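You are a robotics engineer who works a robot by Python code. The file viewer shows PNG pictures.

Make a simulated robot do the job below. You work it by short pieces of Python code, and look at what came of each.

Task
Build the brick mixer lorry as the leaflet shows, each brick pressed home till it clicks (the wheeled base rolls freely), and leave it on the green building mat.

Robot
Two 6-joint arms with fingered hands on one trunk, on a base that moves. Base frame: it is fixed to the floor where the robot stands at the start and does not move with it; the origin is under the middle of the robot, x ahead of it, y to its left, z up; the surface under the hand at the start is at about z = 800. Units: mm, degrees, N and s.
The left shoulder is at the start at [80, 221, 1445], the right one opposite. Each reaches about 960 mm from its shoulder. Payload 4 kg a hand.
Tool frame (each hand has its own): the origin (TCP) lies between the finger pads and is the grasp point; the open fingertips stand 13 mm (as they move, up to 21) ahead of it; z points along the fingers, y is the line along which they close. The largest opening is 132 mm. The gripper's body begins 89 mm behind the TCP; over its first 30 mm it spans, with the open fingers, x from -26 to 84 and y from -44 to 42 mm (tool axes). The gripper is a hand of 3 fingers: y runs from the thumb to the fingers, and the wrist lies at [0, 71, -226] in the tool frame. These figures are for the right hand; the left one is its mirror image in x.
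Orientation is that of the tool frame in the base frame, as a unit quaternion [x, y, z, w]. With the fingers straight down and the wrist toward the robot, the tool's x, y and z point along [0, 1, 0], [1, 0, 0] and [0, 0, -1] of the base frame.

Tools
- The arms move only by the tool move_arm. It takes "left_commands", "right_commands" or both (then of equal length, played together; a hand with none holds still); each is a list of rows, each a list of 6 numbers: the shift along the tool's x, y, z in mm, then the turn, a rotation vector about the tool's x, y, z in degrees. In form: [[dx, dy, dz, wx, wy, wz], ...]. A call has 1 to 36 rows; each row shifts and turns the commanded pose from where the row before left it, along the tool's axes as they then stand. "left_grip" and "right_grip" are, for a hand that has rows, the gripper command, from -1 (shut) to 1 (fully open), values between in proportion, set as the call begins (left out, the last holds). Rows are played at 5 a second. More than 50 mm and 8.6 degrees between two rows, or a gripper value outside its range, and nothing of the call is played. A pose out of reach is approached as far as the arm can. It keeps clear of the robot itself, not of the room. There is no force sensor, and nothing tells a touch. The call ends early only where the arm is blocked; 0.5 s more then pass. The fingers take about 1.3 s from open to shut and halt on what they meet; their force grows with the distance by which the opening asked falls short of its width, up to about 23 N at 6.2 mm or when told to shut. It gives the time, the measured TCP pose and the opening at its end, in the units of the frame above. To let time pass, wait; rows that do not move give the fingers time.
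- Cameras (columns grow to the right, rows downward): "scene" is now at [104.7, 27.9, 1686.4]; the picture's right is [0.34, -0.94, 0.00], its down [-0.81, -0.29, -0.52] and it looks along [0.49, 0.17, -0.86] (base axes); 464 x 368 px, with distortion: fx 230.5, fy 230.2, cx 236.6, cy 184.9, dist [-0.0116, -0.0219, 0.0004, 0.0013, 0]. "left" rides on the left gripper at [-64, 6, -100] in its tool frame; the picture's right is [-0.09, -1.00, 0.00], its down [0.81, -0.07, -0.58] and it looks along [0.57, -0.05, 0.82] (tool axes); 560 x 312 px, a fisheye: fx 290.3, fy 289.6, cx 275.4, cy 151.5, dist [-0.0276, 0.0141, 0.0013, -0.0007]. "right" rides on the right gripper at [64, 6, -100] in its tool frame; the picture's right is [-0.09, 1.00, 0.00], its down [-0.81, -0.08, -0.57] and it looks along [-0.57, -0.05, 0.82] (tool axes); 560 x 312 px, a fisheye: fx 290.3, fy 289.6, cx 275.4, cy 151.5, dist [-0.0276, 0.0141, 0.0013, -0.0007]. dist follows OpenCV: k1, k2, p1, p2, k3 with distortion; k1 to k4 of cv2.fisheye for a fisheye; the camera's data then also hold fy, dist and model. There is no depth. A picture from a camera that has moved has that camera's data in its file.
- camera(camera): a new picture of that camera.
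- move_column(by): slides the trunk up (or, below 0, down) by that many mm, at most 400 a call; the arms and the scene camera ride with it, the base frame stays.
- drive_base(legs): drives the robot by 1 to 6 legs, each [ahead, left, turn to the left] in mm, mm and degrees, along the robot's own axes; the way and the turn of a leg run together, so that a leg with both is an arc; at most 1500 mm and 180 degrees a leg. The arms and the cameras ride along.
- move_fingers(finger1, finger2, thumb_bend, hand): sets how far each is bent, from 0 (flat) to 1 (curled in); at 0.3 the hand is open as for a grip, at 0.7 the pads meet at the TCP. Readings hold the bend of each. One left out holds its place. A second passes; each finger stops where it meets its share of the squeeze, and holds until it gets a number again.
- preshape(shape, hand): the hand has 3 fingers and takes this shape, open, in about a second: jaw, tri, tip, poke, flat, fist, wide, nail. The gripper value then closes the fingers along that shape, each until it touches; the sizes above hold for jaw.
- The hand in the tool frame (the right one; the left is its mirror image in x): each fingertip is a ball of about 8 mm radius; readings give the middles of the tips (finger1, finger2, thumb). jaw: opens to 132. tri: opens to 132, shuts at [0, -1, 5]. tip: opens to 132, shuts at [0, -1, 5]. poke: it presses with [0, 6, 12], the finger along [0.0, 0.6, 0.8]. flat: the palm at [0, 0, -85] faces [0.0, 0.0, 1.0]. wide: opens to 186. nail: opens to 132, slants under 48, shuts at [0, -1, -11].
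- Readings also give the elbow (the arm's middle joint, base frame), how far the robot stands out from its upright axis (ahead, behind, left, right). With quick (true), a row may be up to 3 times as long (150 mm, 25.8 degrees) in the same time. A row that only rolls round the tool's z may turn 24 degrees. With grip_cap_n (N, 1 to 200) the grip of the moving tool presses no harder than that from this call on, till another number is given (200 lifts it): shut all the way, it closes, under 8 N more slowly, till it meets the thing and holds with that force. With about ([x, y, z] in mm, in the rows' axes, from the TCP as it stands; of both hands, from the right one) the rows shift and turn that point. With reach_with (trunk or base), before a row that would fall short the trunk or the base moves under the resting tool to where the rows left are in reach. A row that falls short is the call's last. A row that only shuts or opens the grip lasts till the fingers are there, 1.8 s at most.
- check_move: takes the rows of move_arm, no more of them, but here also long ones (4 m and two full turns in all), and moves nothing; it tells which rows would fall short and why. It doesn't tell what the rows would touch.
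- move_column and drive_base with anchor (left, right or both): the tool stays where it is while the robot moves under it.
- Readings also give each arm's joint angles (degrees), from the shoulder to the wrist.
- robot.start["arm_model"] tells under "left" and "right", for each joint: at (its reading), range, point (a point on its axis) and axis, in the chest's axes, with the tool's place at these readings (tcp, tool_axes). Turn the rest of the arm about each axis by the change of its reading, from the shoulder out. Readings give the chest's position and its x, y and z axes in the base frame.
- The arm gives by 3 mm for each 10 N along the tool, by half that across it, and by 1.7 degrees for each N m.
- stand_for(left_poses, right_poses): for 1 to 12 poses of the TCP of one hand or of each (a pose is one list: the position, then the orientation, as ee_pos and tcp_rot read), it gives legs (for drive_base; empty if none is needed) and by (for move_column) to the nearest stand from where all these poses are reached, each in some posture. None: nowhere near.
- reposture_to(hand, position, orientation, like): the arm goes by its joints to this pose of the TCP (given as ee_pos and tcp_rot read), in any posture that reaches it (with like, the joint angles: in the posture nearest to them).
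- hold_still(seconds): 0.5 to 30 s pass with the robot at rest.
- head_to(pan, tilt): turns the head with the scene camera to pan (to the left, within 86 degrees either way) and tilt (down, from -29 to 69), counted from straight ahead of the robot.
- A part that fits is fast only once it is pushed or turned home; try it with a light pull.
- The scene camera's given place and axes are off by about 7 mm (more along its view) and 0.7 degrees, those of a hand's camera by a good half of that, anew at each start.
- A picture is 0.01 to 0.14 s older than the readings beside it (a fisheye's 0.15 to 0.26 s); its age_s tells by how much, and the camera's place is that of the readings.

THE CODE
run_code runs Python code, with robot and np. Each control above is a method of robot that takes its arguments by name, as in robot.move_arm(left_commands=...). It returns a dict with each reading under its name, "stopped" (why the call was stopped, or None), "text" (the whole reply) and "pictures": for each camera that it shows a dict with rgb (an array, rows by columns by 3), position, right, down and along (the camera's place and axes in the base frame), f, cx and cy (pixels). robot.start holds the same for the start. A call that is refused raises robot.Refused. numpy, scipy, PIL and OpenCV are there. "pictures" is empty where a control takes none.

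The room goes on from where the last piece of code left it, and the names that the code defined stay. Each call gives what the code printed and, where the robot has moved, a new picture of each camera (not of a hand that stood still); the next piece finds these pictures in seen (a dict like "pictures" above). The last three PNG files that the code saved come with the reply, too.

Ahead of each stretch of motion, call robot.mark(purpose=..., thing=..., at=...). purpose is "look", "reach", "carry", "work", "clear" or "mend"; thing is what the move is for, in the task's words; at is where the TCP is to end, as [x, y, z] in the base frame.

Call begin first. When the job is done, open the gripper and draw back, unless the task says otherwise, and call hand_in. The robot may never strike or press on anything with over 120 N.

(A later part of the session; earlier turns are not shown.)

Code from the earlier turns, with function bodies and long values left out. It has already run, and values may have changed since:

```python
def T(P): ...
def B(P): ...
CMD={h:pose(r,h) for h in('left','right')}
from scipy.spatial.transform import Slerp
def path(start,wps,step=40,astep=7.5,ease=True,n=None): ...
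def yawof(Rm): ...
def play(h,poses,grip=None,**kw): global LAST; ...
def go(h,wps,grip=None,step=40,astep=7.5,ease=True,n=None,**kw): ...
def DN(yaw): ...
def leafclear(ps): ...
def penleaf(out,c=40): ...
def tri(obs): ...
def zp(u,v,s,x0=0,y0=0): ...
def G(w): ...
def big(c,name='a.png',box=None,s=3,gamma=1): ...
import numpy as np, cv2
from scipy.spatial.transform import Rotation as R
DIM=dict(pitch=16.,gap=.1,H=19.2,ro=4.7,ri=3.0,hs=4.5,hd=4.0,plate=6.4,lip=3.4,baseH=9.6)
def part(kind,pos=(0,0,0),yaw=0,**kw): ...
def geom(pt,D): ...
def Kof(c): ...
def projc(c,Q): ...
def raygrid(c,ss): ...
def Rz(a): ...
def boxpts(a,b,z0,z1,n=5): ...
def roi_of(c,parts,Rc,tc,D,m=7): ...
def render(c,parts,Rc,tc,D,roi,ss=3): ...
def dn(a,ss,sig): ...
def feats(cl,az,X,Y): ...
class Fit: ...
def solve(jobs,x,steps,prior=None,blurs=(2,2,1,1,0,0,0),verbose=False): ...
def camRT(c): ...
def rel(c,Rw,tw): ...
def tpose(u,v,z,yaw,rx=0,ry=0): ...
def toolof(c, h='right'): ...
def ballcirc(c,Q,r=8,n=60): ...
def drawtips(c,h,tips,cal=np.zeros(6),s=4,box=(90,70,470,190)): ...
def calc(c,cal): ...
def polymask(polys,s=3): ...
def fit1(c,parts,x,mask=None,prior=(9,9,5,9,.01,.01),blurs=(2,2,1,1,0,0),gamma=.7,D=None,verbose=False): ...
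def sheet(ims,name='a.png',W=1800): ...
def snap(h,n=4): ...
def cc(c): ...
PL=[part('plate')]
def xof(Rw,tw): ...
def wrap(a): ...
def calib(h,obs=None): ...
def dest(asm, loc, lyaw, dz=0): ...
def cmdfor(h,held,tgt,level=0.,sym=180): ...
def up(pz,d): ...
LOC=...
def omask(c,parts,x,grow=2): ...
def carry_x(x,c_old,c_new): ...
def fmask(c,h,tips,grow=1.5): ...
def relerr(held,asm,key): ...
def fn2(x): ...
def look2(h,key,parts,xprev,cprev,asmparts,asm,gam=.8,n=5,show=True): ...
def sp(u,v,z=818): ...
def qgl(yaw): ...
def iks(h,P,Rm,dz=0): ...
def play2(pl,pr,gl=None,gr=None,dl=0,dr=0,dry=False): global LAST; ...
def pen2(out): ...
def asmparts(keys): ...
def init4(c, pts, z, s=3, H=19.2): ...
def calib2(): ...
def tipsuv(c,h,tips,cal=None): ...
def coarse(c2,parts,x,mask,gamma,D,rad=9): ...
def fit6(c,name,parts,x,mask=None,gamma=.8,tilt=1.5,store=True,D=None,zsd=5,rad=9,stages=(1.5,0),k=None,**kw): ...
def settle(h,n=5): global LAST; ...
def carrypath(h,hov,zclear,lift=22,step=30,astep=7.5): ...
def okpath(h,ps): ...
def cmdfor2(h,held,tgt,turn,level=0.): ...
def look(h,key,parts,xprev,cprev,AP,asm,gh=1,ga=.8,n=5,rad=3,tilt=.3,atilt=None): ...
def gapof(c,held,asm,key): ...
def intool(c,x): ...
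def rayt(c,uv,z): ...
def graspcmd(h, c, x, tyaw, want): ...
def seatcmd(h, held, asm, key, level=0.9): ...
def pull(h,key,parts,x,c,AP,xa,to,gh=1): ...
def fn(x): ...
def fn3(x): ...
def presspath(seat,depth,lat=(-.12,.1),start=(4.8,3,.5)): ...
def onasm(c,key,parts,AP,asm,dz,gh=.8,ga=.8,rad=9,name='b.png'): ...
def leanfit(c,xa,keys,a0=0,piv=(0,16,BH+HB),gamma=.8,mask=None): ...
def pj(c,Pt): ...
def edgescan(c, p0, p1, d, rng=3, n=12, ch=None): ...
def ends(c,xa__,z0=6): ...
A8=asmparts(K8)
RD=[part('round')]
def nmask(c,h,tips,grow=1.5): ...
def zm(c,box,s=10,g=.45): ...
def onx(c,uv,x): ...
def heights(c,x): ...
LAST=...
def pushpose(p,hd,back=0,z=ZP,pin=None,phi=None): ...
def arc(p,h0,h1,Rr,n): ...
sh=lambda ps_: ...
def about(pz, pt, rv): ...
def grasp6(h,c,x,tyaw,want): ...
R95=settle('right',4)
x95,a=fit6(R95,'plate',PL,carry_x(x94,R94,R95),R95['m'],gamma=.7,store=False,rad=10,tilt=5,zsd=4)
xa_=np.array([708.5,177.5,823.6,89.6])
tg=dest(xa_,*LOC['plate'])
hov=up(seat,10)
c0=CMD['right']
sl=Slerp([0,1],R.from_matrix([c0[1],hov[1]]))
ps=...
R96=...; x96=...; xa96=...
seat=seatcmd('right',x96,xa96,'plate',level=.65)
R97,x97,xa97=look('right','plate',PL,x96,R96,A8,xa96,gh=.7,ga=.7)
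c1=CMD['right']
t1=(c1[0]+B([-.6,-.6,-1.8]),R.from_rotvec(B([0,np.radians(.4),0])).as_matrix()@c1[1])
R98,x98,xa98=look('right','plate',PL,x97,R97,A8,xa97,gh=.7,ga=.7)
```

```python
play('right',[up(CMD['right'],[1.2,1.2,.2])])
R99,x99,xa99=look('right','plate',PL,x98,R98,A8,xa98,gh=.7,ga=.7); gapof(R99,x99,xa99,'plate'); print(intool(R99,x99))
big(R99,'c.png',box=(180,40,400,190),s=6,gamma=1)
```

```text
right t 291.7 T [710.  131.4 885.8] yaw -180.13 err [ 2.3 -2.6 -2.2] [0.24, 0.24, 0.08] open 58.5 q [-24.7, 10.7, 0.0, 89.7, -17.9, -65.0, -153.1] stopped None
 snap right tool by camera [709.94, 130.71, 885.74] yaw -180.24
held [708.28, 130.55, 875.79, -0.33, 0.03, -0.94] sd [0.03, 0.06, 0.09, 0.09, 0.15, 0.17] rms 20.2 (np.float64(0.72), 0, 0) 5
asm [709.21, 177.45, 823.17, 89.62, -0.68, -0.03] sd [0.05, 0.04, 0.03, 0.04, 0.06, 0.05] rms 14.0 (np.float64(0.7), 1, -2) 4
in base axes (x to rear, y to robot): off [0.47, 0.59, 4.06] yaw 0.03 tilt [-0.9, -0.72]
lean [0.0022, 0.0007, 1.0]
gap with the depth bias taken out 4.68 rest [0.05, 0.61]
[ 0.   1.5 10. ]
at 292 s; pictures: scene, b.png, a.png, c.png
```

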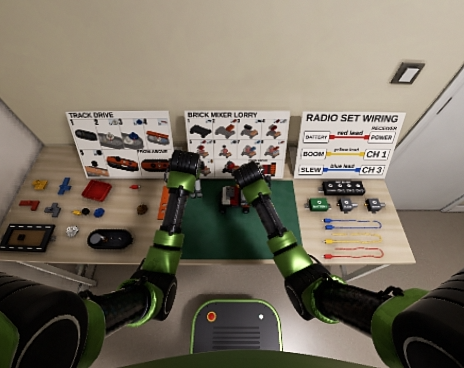

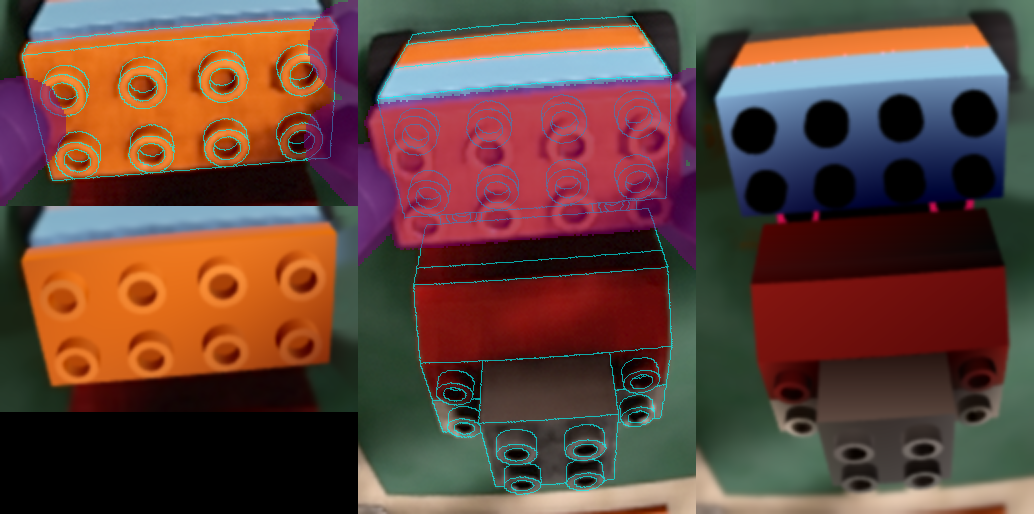

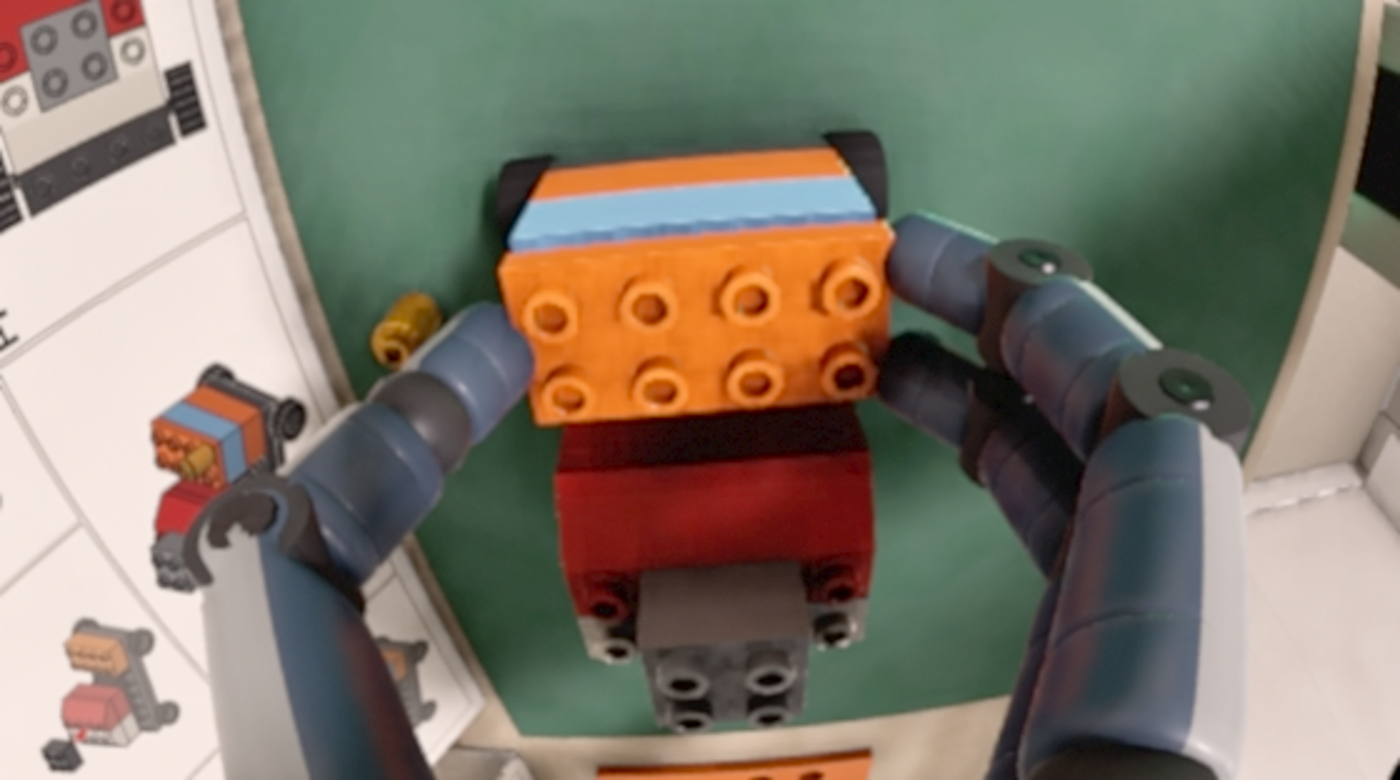

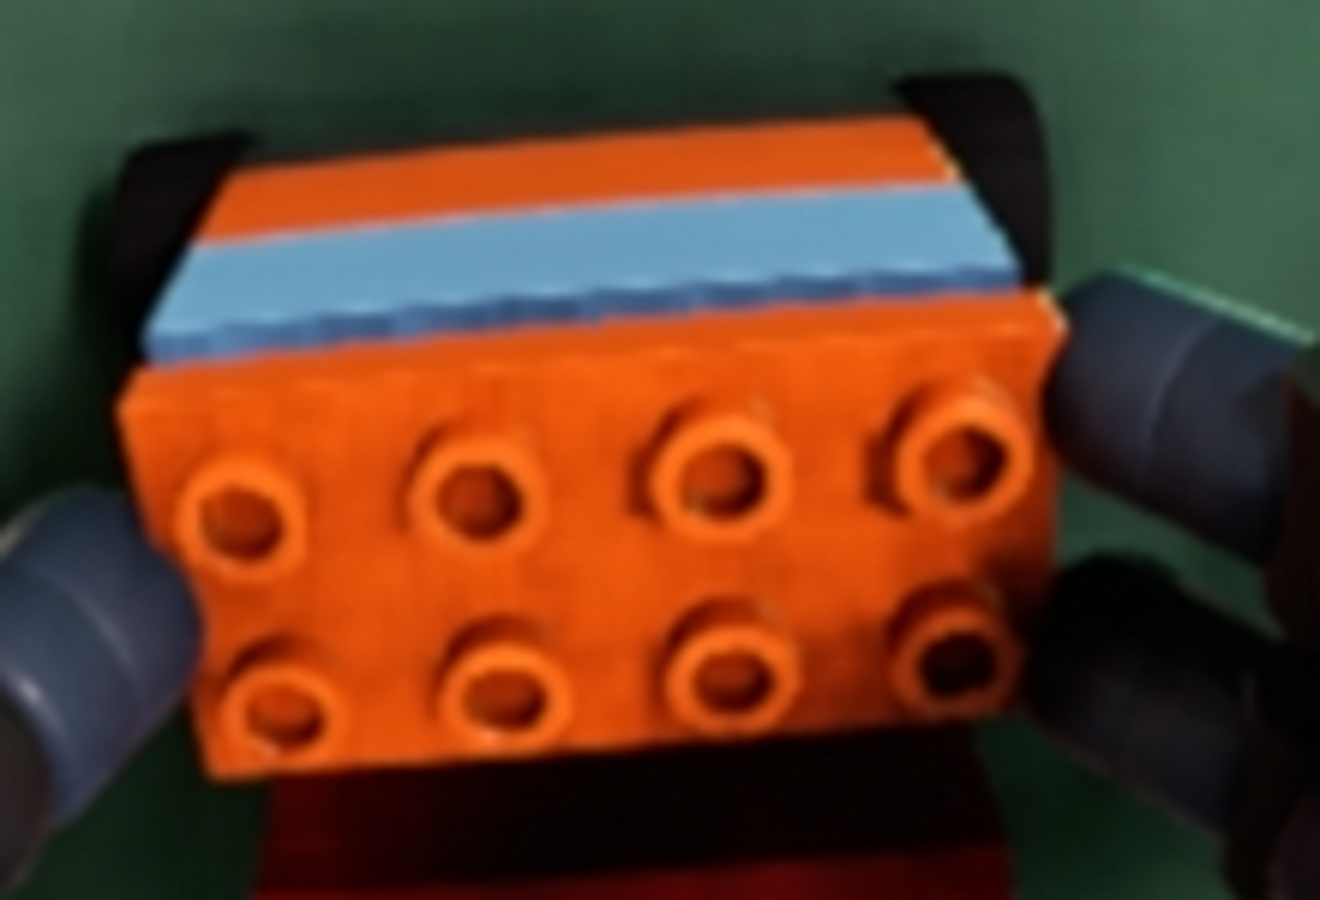

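```python
seat=up(CMD['right'],[.5,-.25,-4.3])
robot.mark(purpose='work',thing='orange 2x4 plate',at=seat[0].tolist())
play('right',presspath(seat,13,lat=(-.2,-.1),start=(3.6,2.3,.5)),grip=-1,grip_cap_n=200)
R100,x100,xa100=look('right','plate',PL,x99,R99,A8,xa99,gh=.7,ga=.7,rad=10,tilt=1); gapof(R100,x100,xa100,'plate'); print(intool(R100,x100)); heights(R100,x100)
big(R100,'c.png',box=(180,40,400,190),s=6,gamma=1)
```

```text
right t 294.1 T [710.4 131.5 879.4] yaw -180.20 err [ 4.8 -1.1  8.7] [0.35, -0.26, 0.01] open 57.6 q [-24.7, 10.6, 0.0, 88.5, -18.2, -63.4, -152.4] stopped None
 snap right tool by camera [710.44, 131.24, 878.55] yaw -180.27
held [708.67, 130.98, 872.98, -0.71, -0.93, -2.74] sd [0.03, 0.07, 0.09, 0.1, 0.15, 0.17] rms 20.8 (np.float64(0.62), 1, 6) 9
asm [709.0, 178.27, 822.98, 89.69, -0.71, -0.19] sd [0.05, 0.04, 0.03, 0.04, 0.06, 0.05] rms 13.7 (np.float64(0.72), 1, 1) 4
in base axes (x to rear, y to robot): off [0.09, -0.09, 1.41] yaw -0.41 tilt [-2.55, 0.21]
lean [0.0009, 0.0005, 1.0]
gap with the depth bias taken out 1.53 rest [0.0, -0.09]
[0.2 1.7 5.6]
  tip in plate axes [-36.  -11.8   2.9]
  tip in plate axes [-36.   11.8   2.6]
  tip in plate axes [38.2  0.7  0.6]
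at 295 s; pictures: scene, right, b.png, a.png, c.png
```

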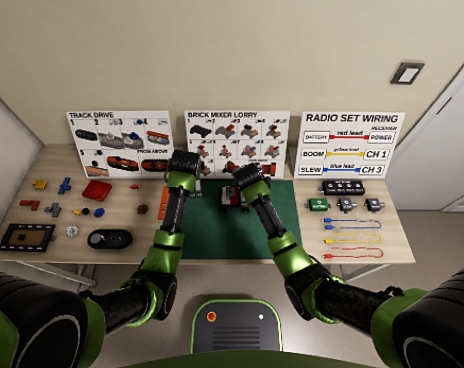

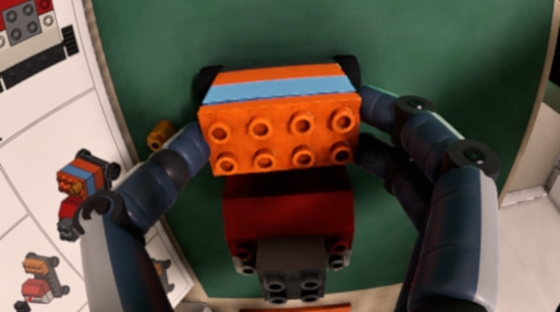

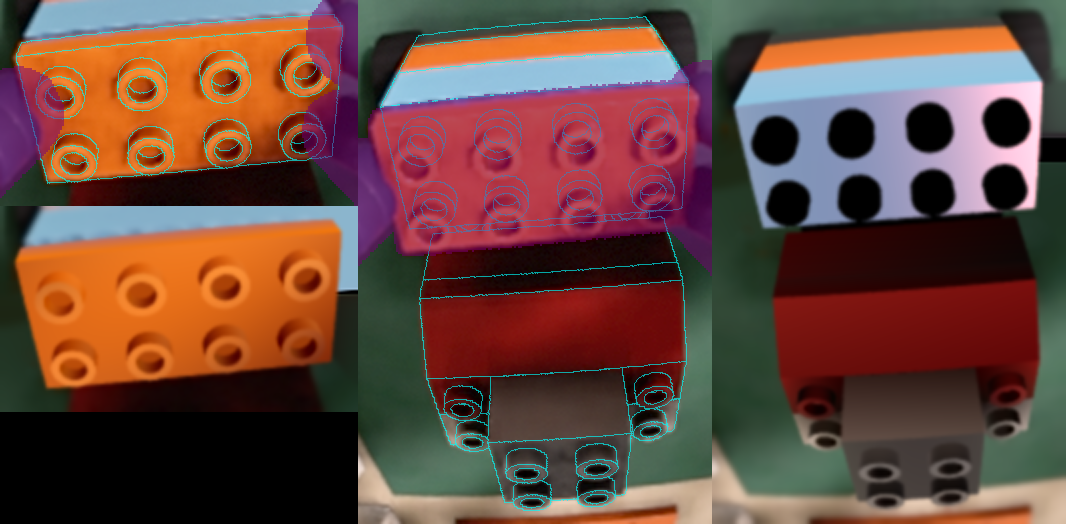

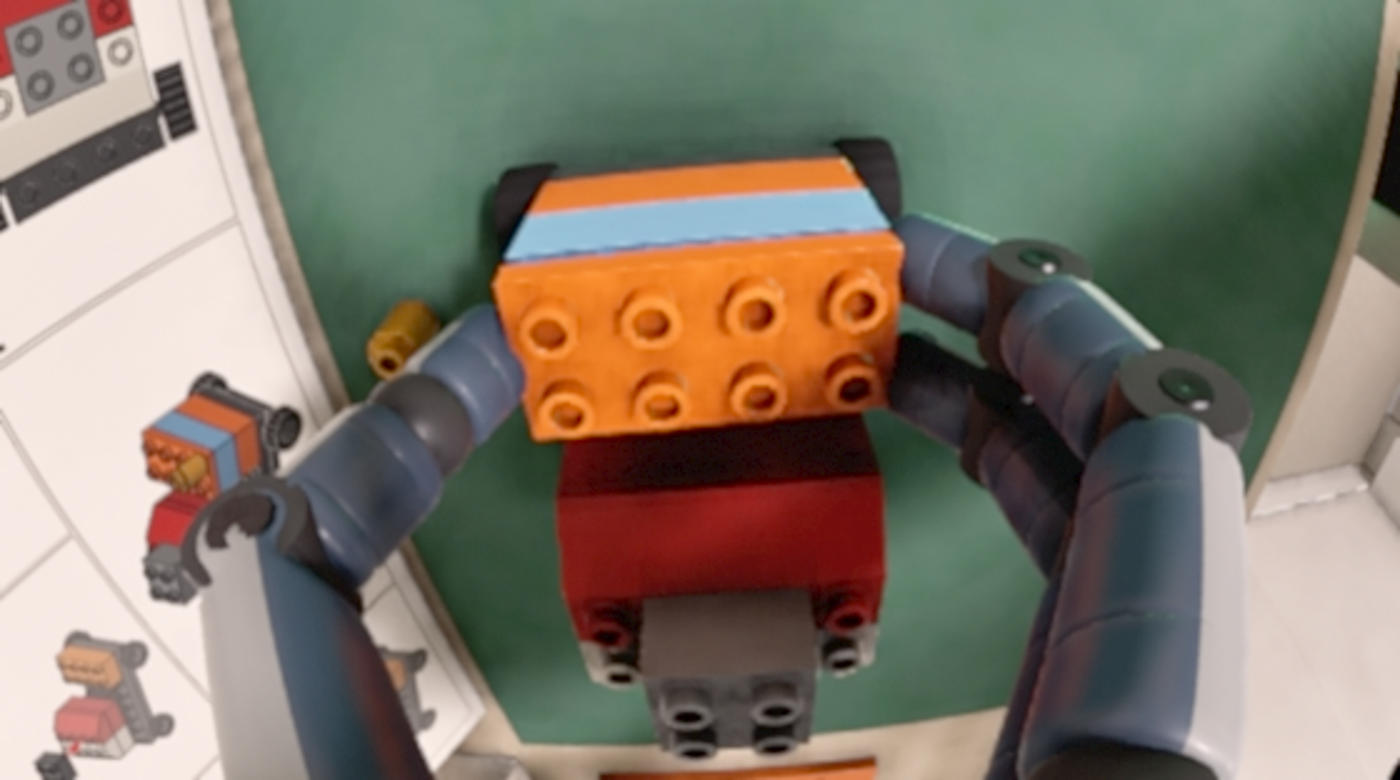

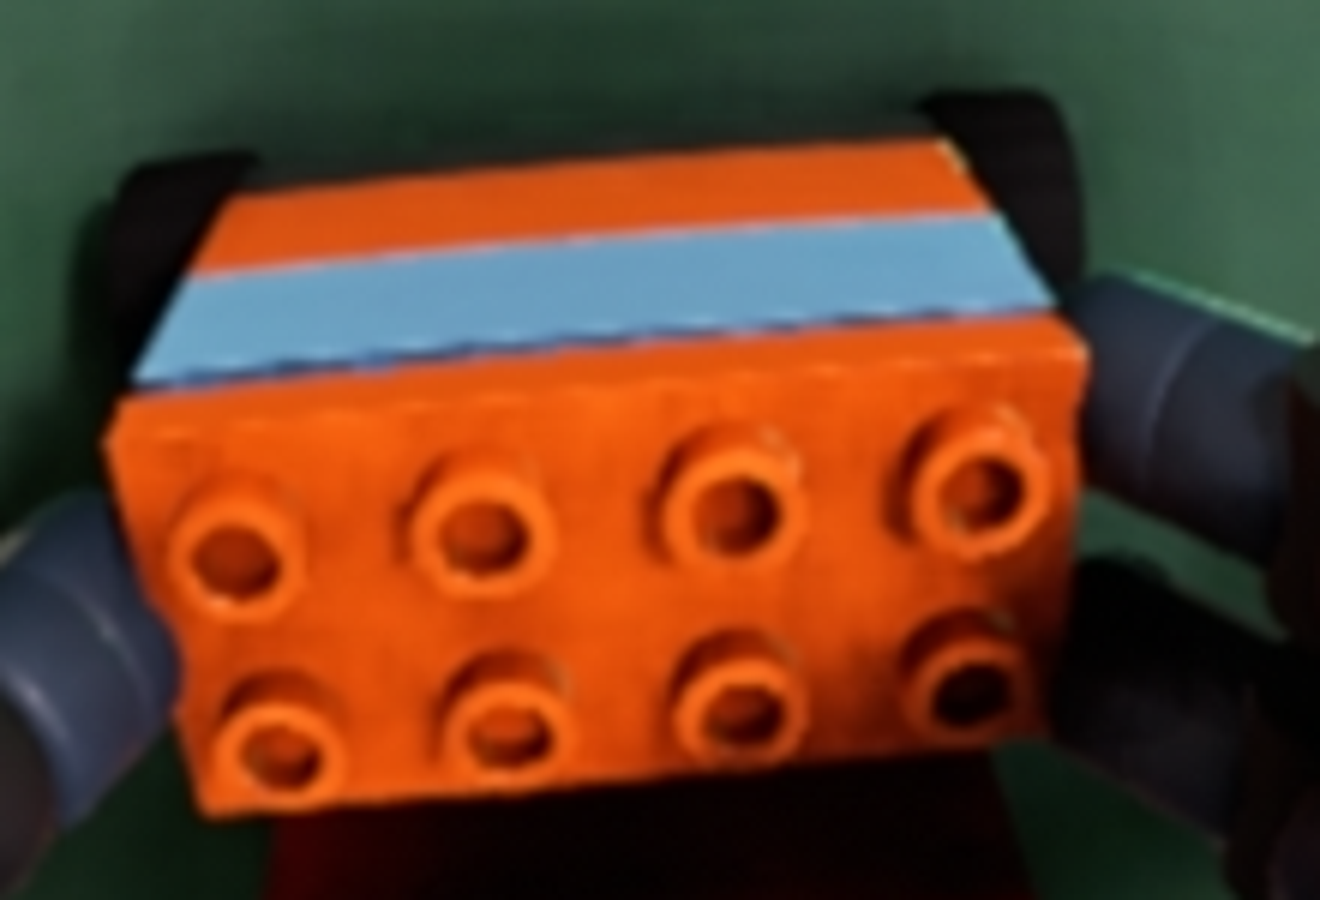

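```python
n0=up(seat,[-.5,-.3,-3.5])
play('right',[up(seat,[-1.5,-.8,-8]),n0])
play('right',[n0],grip=G(72))
hv=(seat[0]+B([-1.2,0,18.5]),DN(179.7))
play('right',[up(n0,8),up(hv,-2),hv])
play('right',[hv],grip=G(15.5))
R101=settle('right',5); print(LAST['right_fingertips'],LAST['right_opening'])
x101,xa101=onasm(R101,'plate',PL,A8,xa100,1.3,gh=.7,ga=.7); heights(R101,x101)
big(R101,'a.png',s=2.5,gamma=.8)
```

```text
right t 295.2 T [710.4 131.5 880.6] yaw -180.29 err [ 2.7 -2.1  0.4] [0.38, 0.06, -0.08] open 57.7 q [-24.7, 10.6, 0.0, 88.9, -18.0, -64.0, -152.7] stopped None
right t 296.4 T [707.4 130.1 878.6] yaw -180.29 err [-0.3 -3.4 -1.6] [0.24, 0.24, -0.08] open 71.4 q [-24.8, 10.5, 0.0, 88.7, -18.1, -64.0, -152.6] stopped None
right t 297.4 T [708.4 130.9 902.6] yaw -180.12 err [ 1.5 -2.9  0.4] [0.01, 0.16, 0.18] open 71.6 q [-24.4, 10.2, 0.0, 92.8, -16.8, -66.7, -153.8] stopped None
right t 299.4 T [708.6 130.9 902.5] yaw -180.12 err [ 1.7 -3.   0.3] [0.01, 0.16, 0.18] open 14.6 q [-24.4, 10.3, 0.0, 92.8, -16.8, -66.7, -153.8] stopped None
 snap right tool by camera [710.07, 132.03, 901.99] yaw -180.22
[[11.7, 16.6, 4.9], [-11.8, 15.3, 5.2], [0.3, -17.4, 4.0]] 14.9
asm [709.77, 179.49, 823.92, 89.74, -0.25, -0.25] sd [0.06, 0.05, 0.05, 0.05, 0.08, 0.07] rms 13.2 (np.float64(0.73), -1, 3) 4
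part [709.38, 131.67, 874.45, 179.73, -1.99, -1.75] sd [0.07, 0.11, 0.19, 0.24, 0.39, 0.52] rms 26.2 (np.float64(0.54), 0, 2) 11
in base axes (x to rear, y to robot): off [-0.04, -0.05, 2.32] yaw 0.02 tilt [-1.51, 1.73]
gap with the depth bias taken out 2.26 rest [-0.01, -0.05]
in tool [ 0.4  0.5 27.6]
  tip in plate axes [15.2 12.1 22.8]
  tip in plate axes [ 14.  -11.4  23.3]
  tip in plate axes [-18.8   0.7  22.9]
at 300 s; pictures: scene, right, b.png, a.png
```

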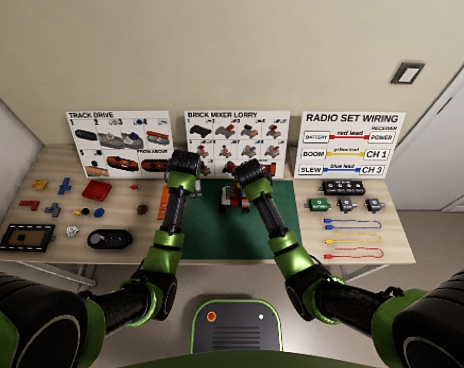

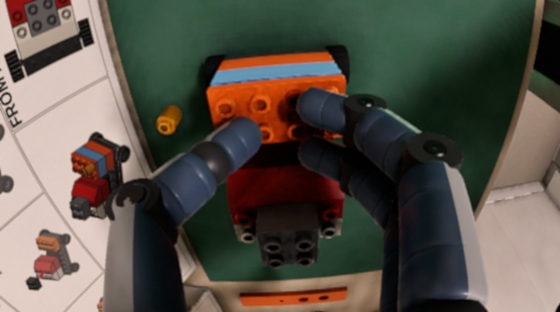

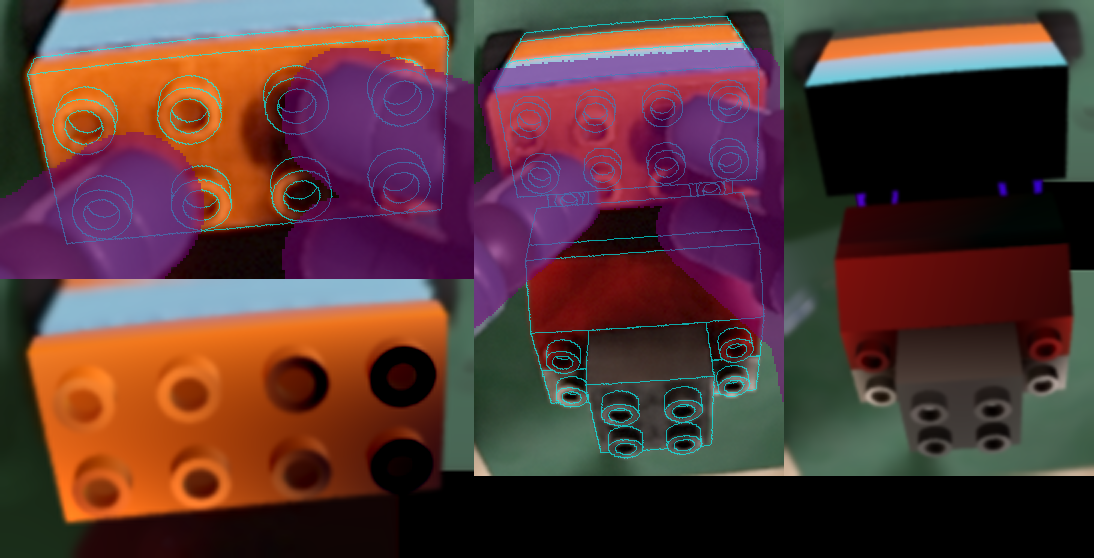

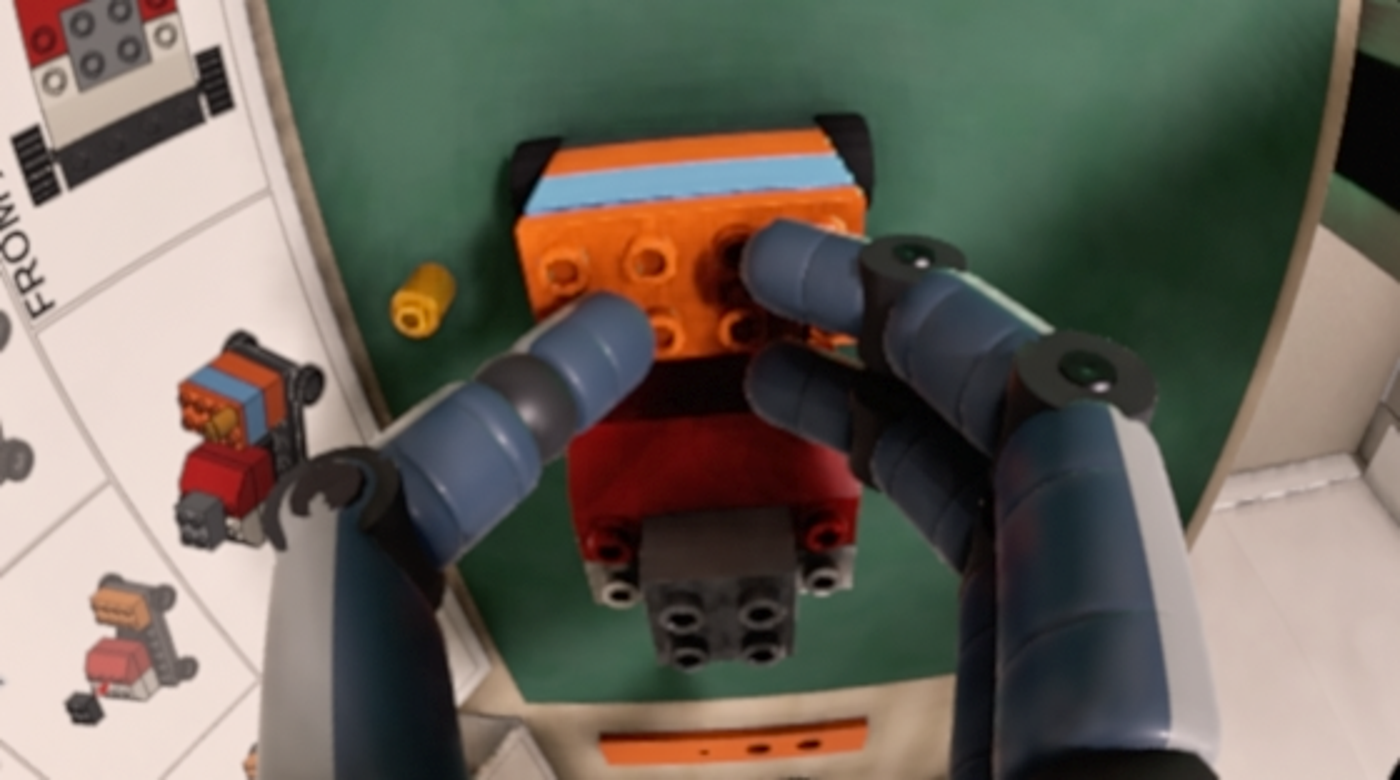

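```python
top=up(CMD['right'],[-1.3,-.4,-7.4])
robot.mark(purpose='work',thing='orange 2x4 plate',at=top[0].tolist())
play('right',presspath(top,15,lat=(-.2,-.08),start=(4.5,2,0)))
R102=settle('right',5); print(LAST['right_fingertips'],LAST['right_opening'],LAST['chest axes'][2])
x102,xa102=onasm(R102,'plate',PL,A8,xa101,.3,gh=.7,ga=.7); heights(R102,x102)
big(R102,'a.png',s=2.5,gamma=.8); big(R102,'c.png',box=(180,30,400,180),s=6,gamma=1)
```

```text
right t 302.1 T [707.  133.2 892.5] yaw -180.12 err [ 4.3  1.  12.7] [0.37, -0.44, 0.18] open 16.9 q [-24.4, 9.9, 0.0, 91.4, -17.1, -64.5, -153.1] stopped None
 snap right tool by camera [708.54, 133.13, 893.43] yaw -180.22
[[12.7, 14.6, 5.5], [-11.6, 13.3, 5.2], [0.1, -16.0, 3.8]] 13.7 [-0.0001, 0.0004, 1.0]
asm [708.9, 181.71, 824.25, 89.78, -0.05, -0.1] sd [0.06, 0.04, 0.04, 0.05, 0.07, 0.07] rms 13.3 (np.float64(0.65), 2, 4) 3
part [708.51, 133.36, 872.81, 180.87, 1.61, 0.17] sd [0.07, 0.11, 0.2, 0.24, 0.42, 0.53] rms 25.2 (np.float64(0.5), 2, -5) 14
in base axes (x to rear, y to robot): off [-0.39, 0.12, 0.51] yaw 1.10 tilt [0.28, -1.66]
gap with the depth bias taken out -0.08 rest [-0.02, 0.08]
in tool [-0.1  0.2 20.6]
  tip in plate axes [14.8 12.2 15.2]
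  tip in plate axes [ 13.1 -12.1  15. ]
  tip in plate axes [-16.    0.1  17. ]
at 303 s; pictures: scene, right, b.png, a.png, c.png
```

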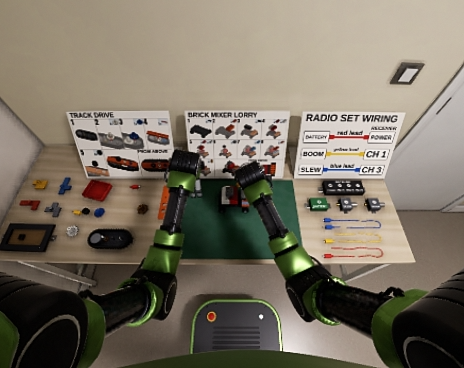

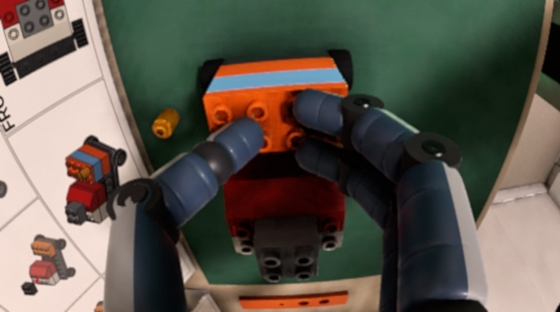

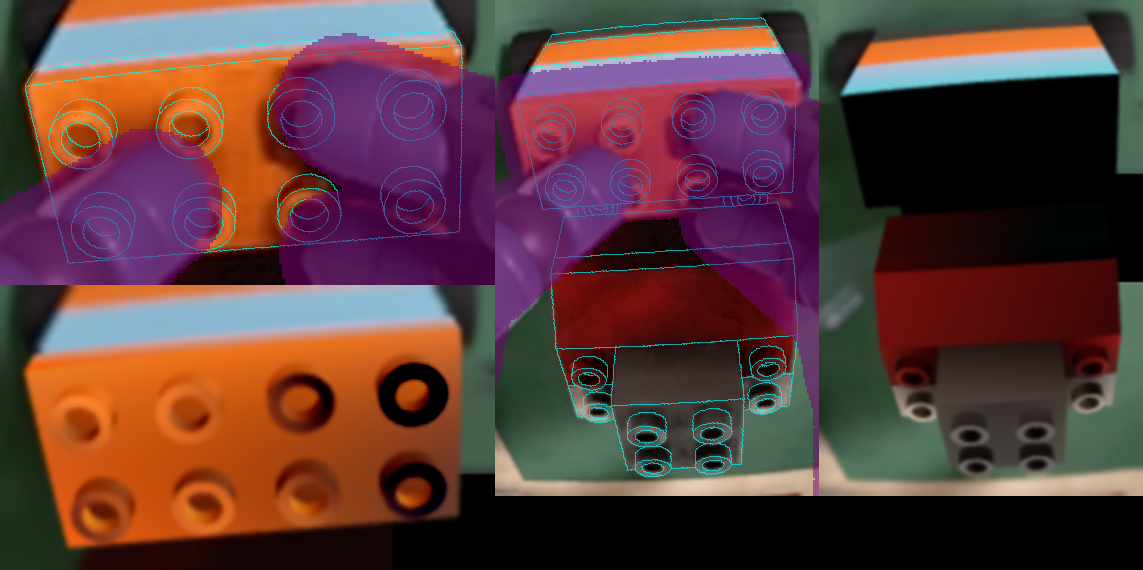

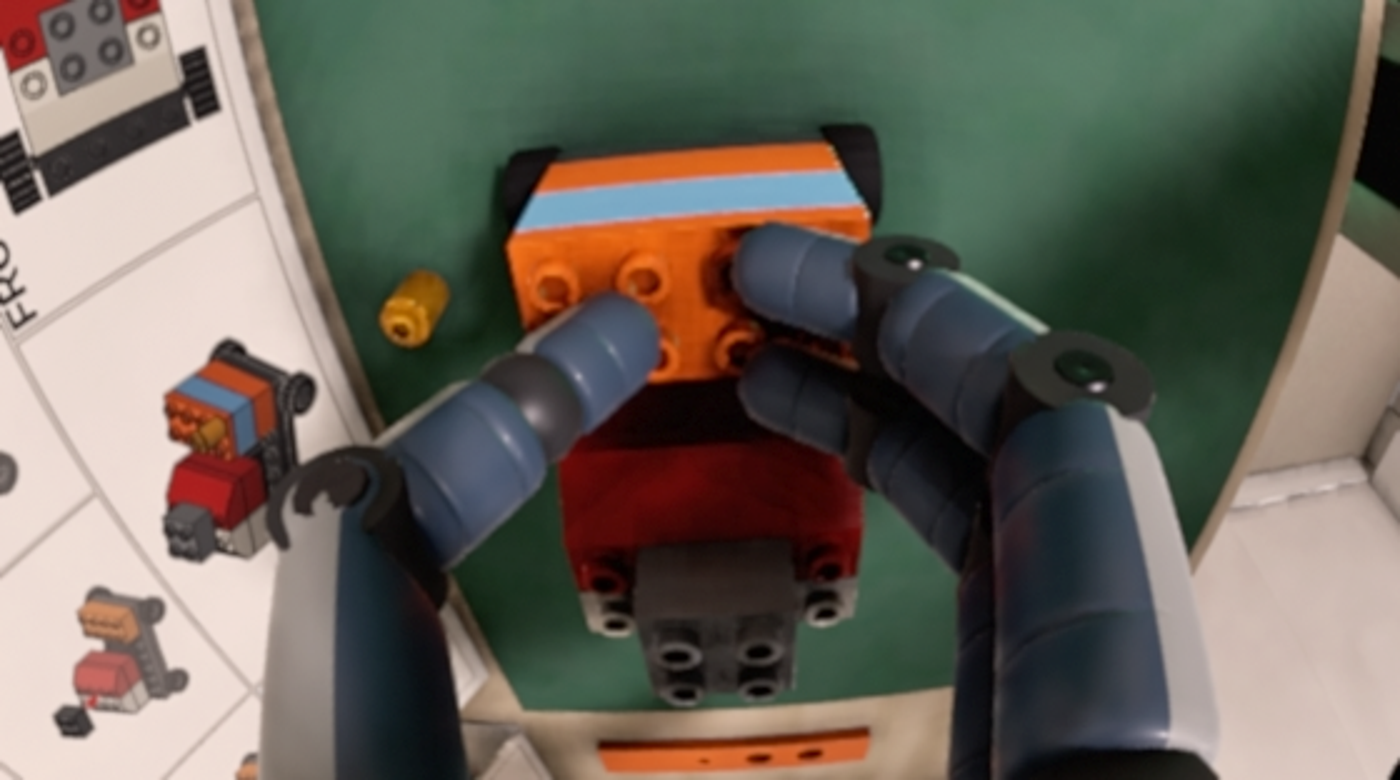

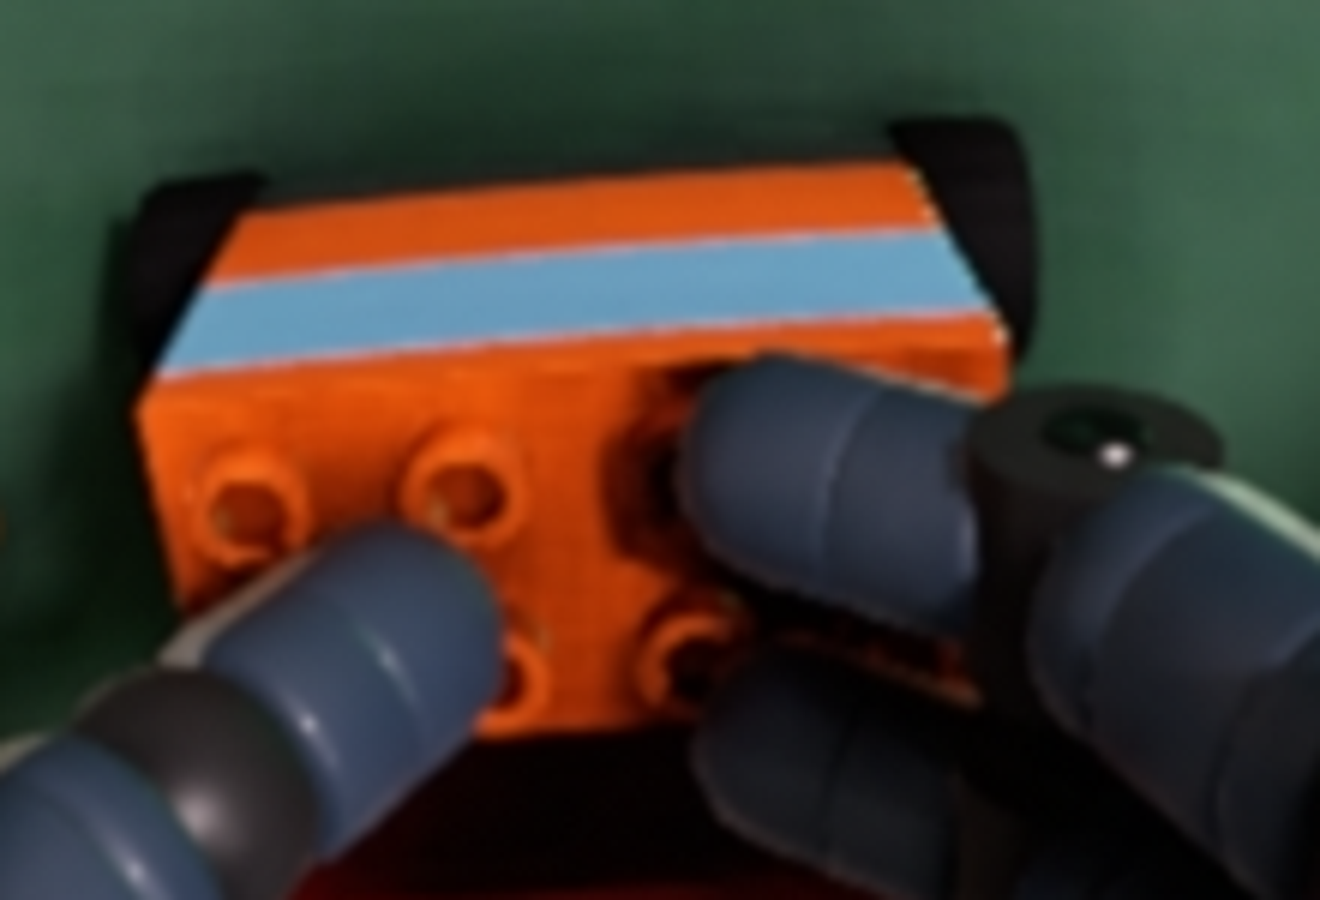

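```python
robot.mark(purpose='clear',thing='orange 2x4 plate',at=up(top,22)[0].tolist())
play('right',[up(top,[-1.6,-.6,-8]),up(top,[0,0,0]),up(top,[0,0,8]),(up(top,[3,1,22])[0],DN(174))])
R103=settle('right',6); print(LAST['right_fingertips'],LAST['right_opening'],LAST['chest axes'][2])
x103,xa103=onasm(R103,'plate',PL,A8,xa102,0,gh=.7,ga=.7)
big(R103,'a.png',s=2.5,gamma=.8); big(R103,'c.png',box=(180,20,400,170),s=6,gamma=1)
```

```text
right t 304.1 T [710.  131.8 915.7] yaw -185.97 err [ 1.4 -2.6 -1.1] [0.14, 0.39, 0.03] open 14.3 q [-25.2, 11.5, 0.0, 93.7, -20.4, -70.8, -148.0] stopped None
 snap right tool by camera [711.01, 131.84, 916.07] yaw -185.98
[[12.2, 16.4, 5.1], [-11.9, 16.9, 4.6], [-0.3, -16.7, 4.9]] 15.5 [0.0023, 0.0007, 1.0]
asm [708.82, 179.39, 823.96, 89.91, 0.22, 0.04] sd [0.07, 0.05, 0.06, 0.05, 0.07, 0.08] rms 13.5 (np.float64(0.72), 0, -4) 4
part [708.6, 131.25, 872.77, 179.55, 1.6, -0.82] sd [0.06, 0.1, 0.19, 0.16, 0.46, 0.37] rms 22.8 (np.float64(0.55), 1, 0) 6
in base axes (x to rear, y to robot): off [0.05, 0.17, 1.0] yaw -0.37 tilt [-0.85, -1.38]
gap with the depth bias taken out 1.04 rest [0.03, 0.18]
in tool [ 0.9  2.1 43.3]
at 305 s; pictures: scene, right, b.png, a.png, c.png
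```

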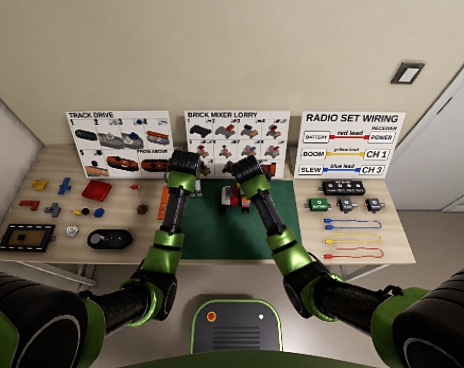

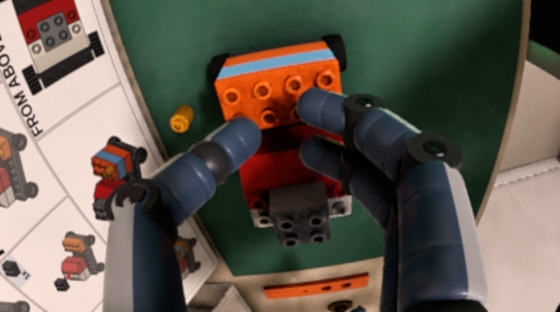

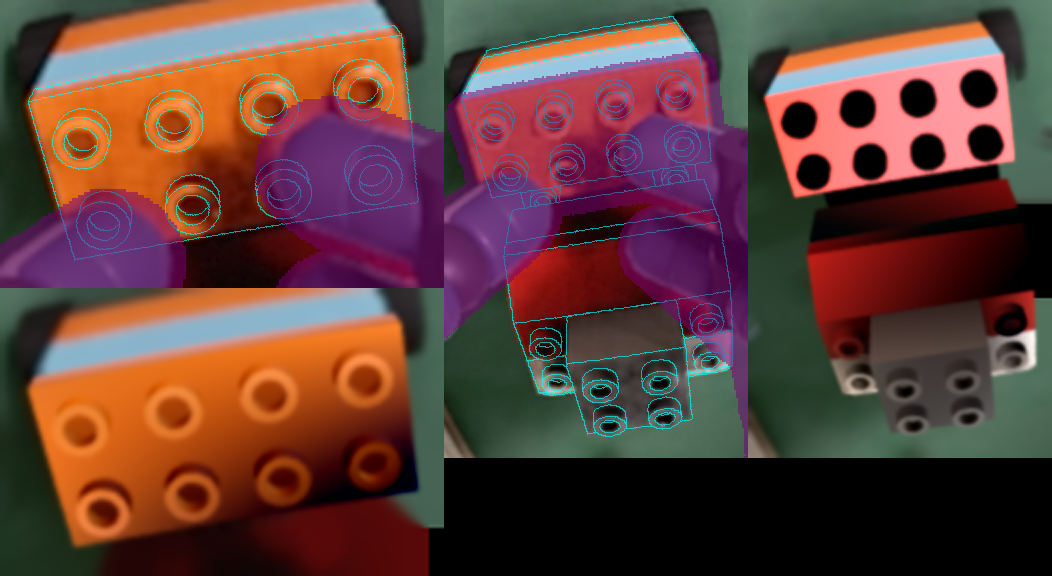

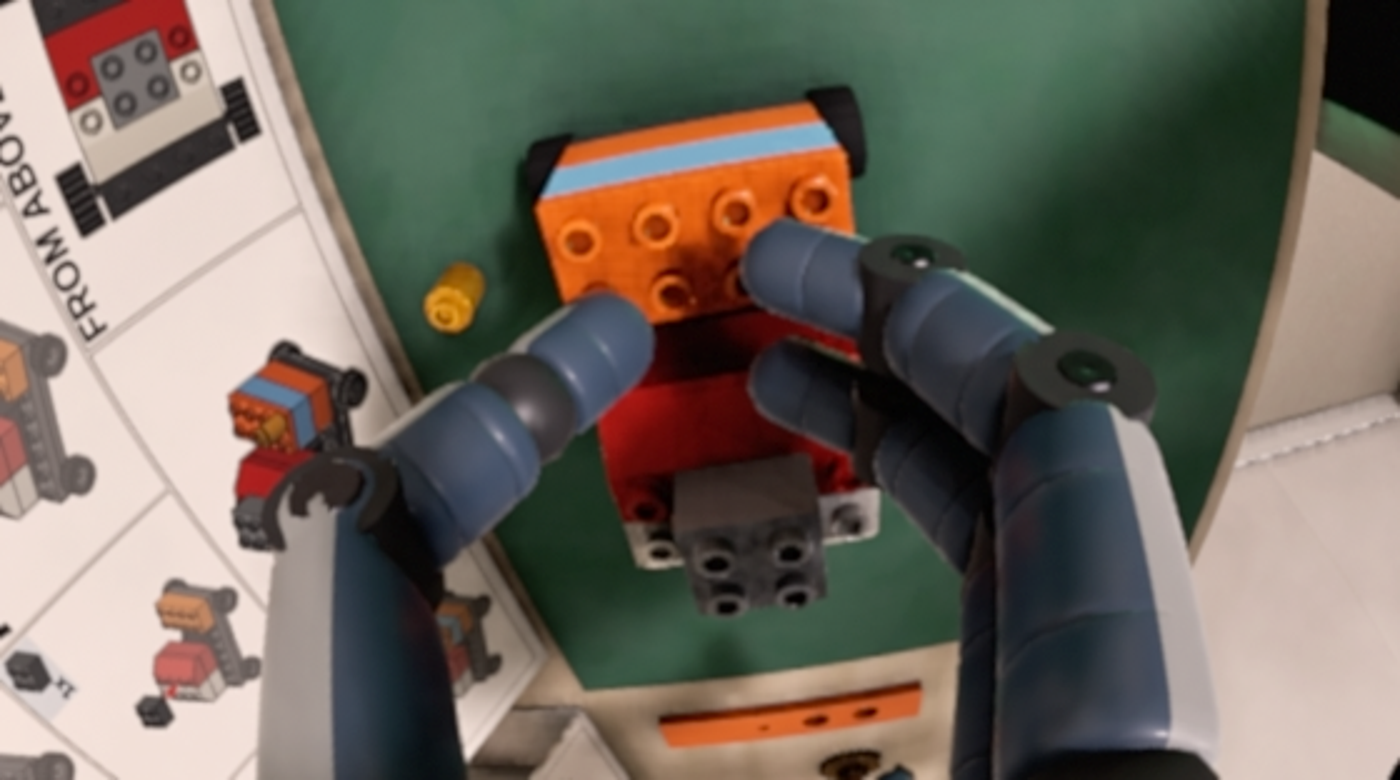

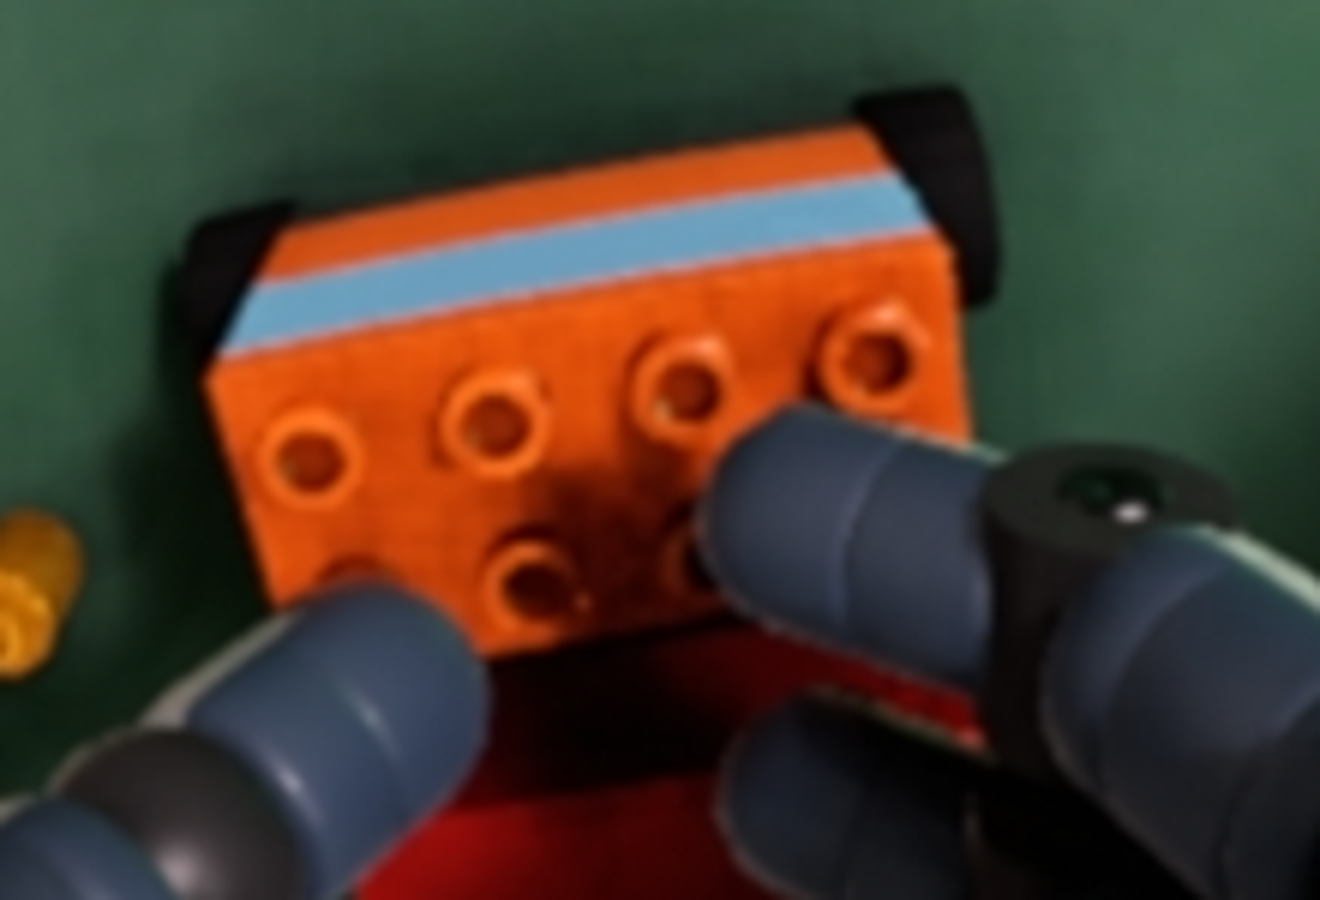

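```python
import inspect
S=snap('scene',6); cL=snap('left',5); cR=snap('right',5)
big(S,'a.png',s=2.5); big(cL,'b.png',s=2.2,gamma=.8); big(cR,'c.png',s=2.2,gamma=.7)
print(RD, DIM)
```

```text
 snap left tool by camera [722.55, 322.08, 933.06] yaw -175.11
 snap right tool by camera [711.01, 131.84, 916.07] yaw -185.98
[{'kind': 'round', 'pos': array([0., 0., 0.]), 'yaw': 0}] {'pitch': 16.0, 'gap': 0.08, 'H': 19.2, 'ro': 4.72, 'ri': 2.87, 'hs': 4.3, 'hd': 3.7, 'plate': 6.4, 'lip': 6.8, 'baseH': 9.6}
at 305 s; pictures: a.png, b.png, c.png
```

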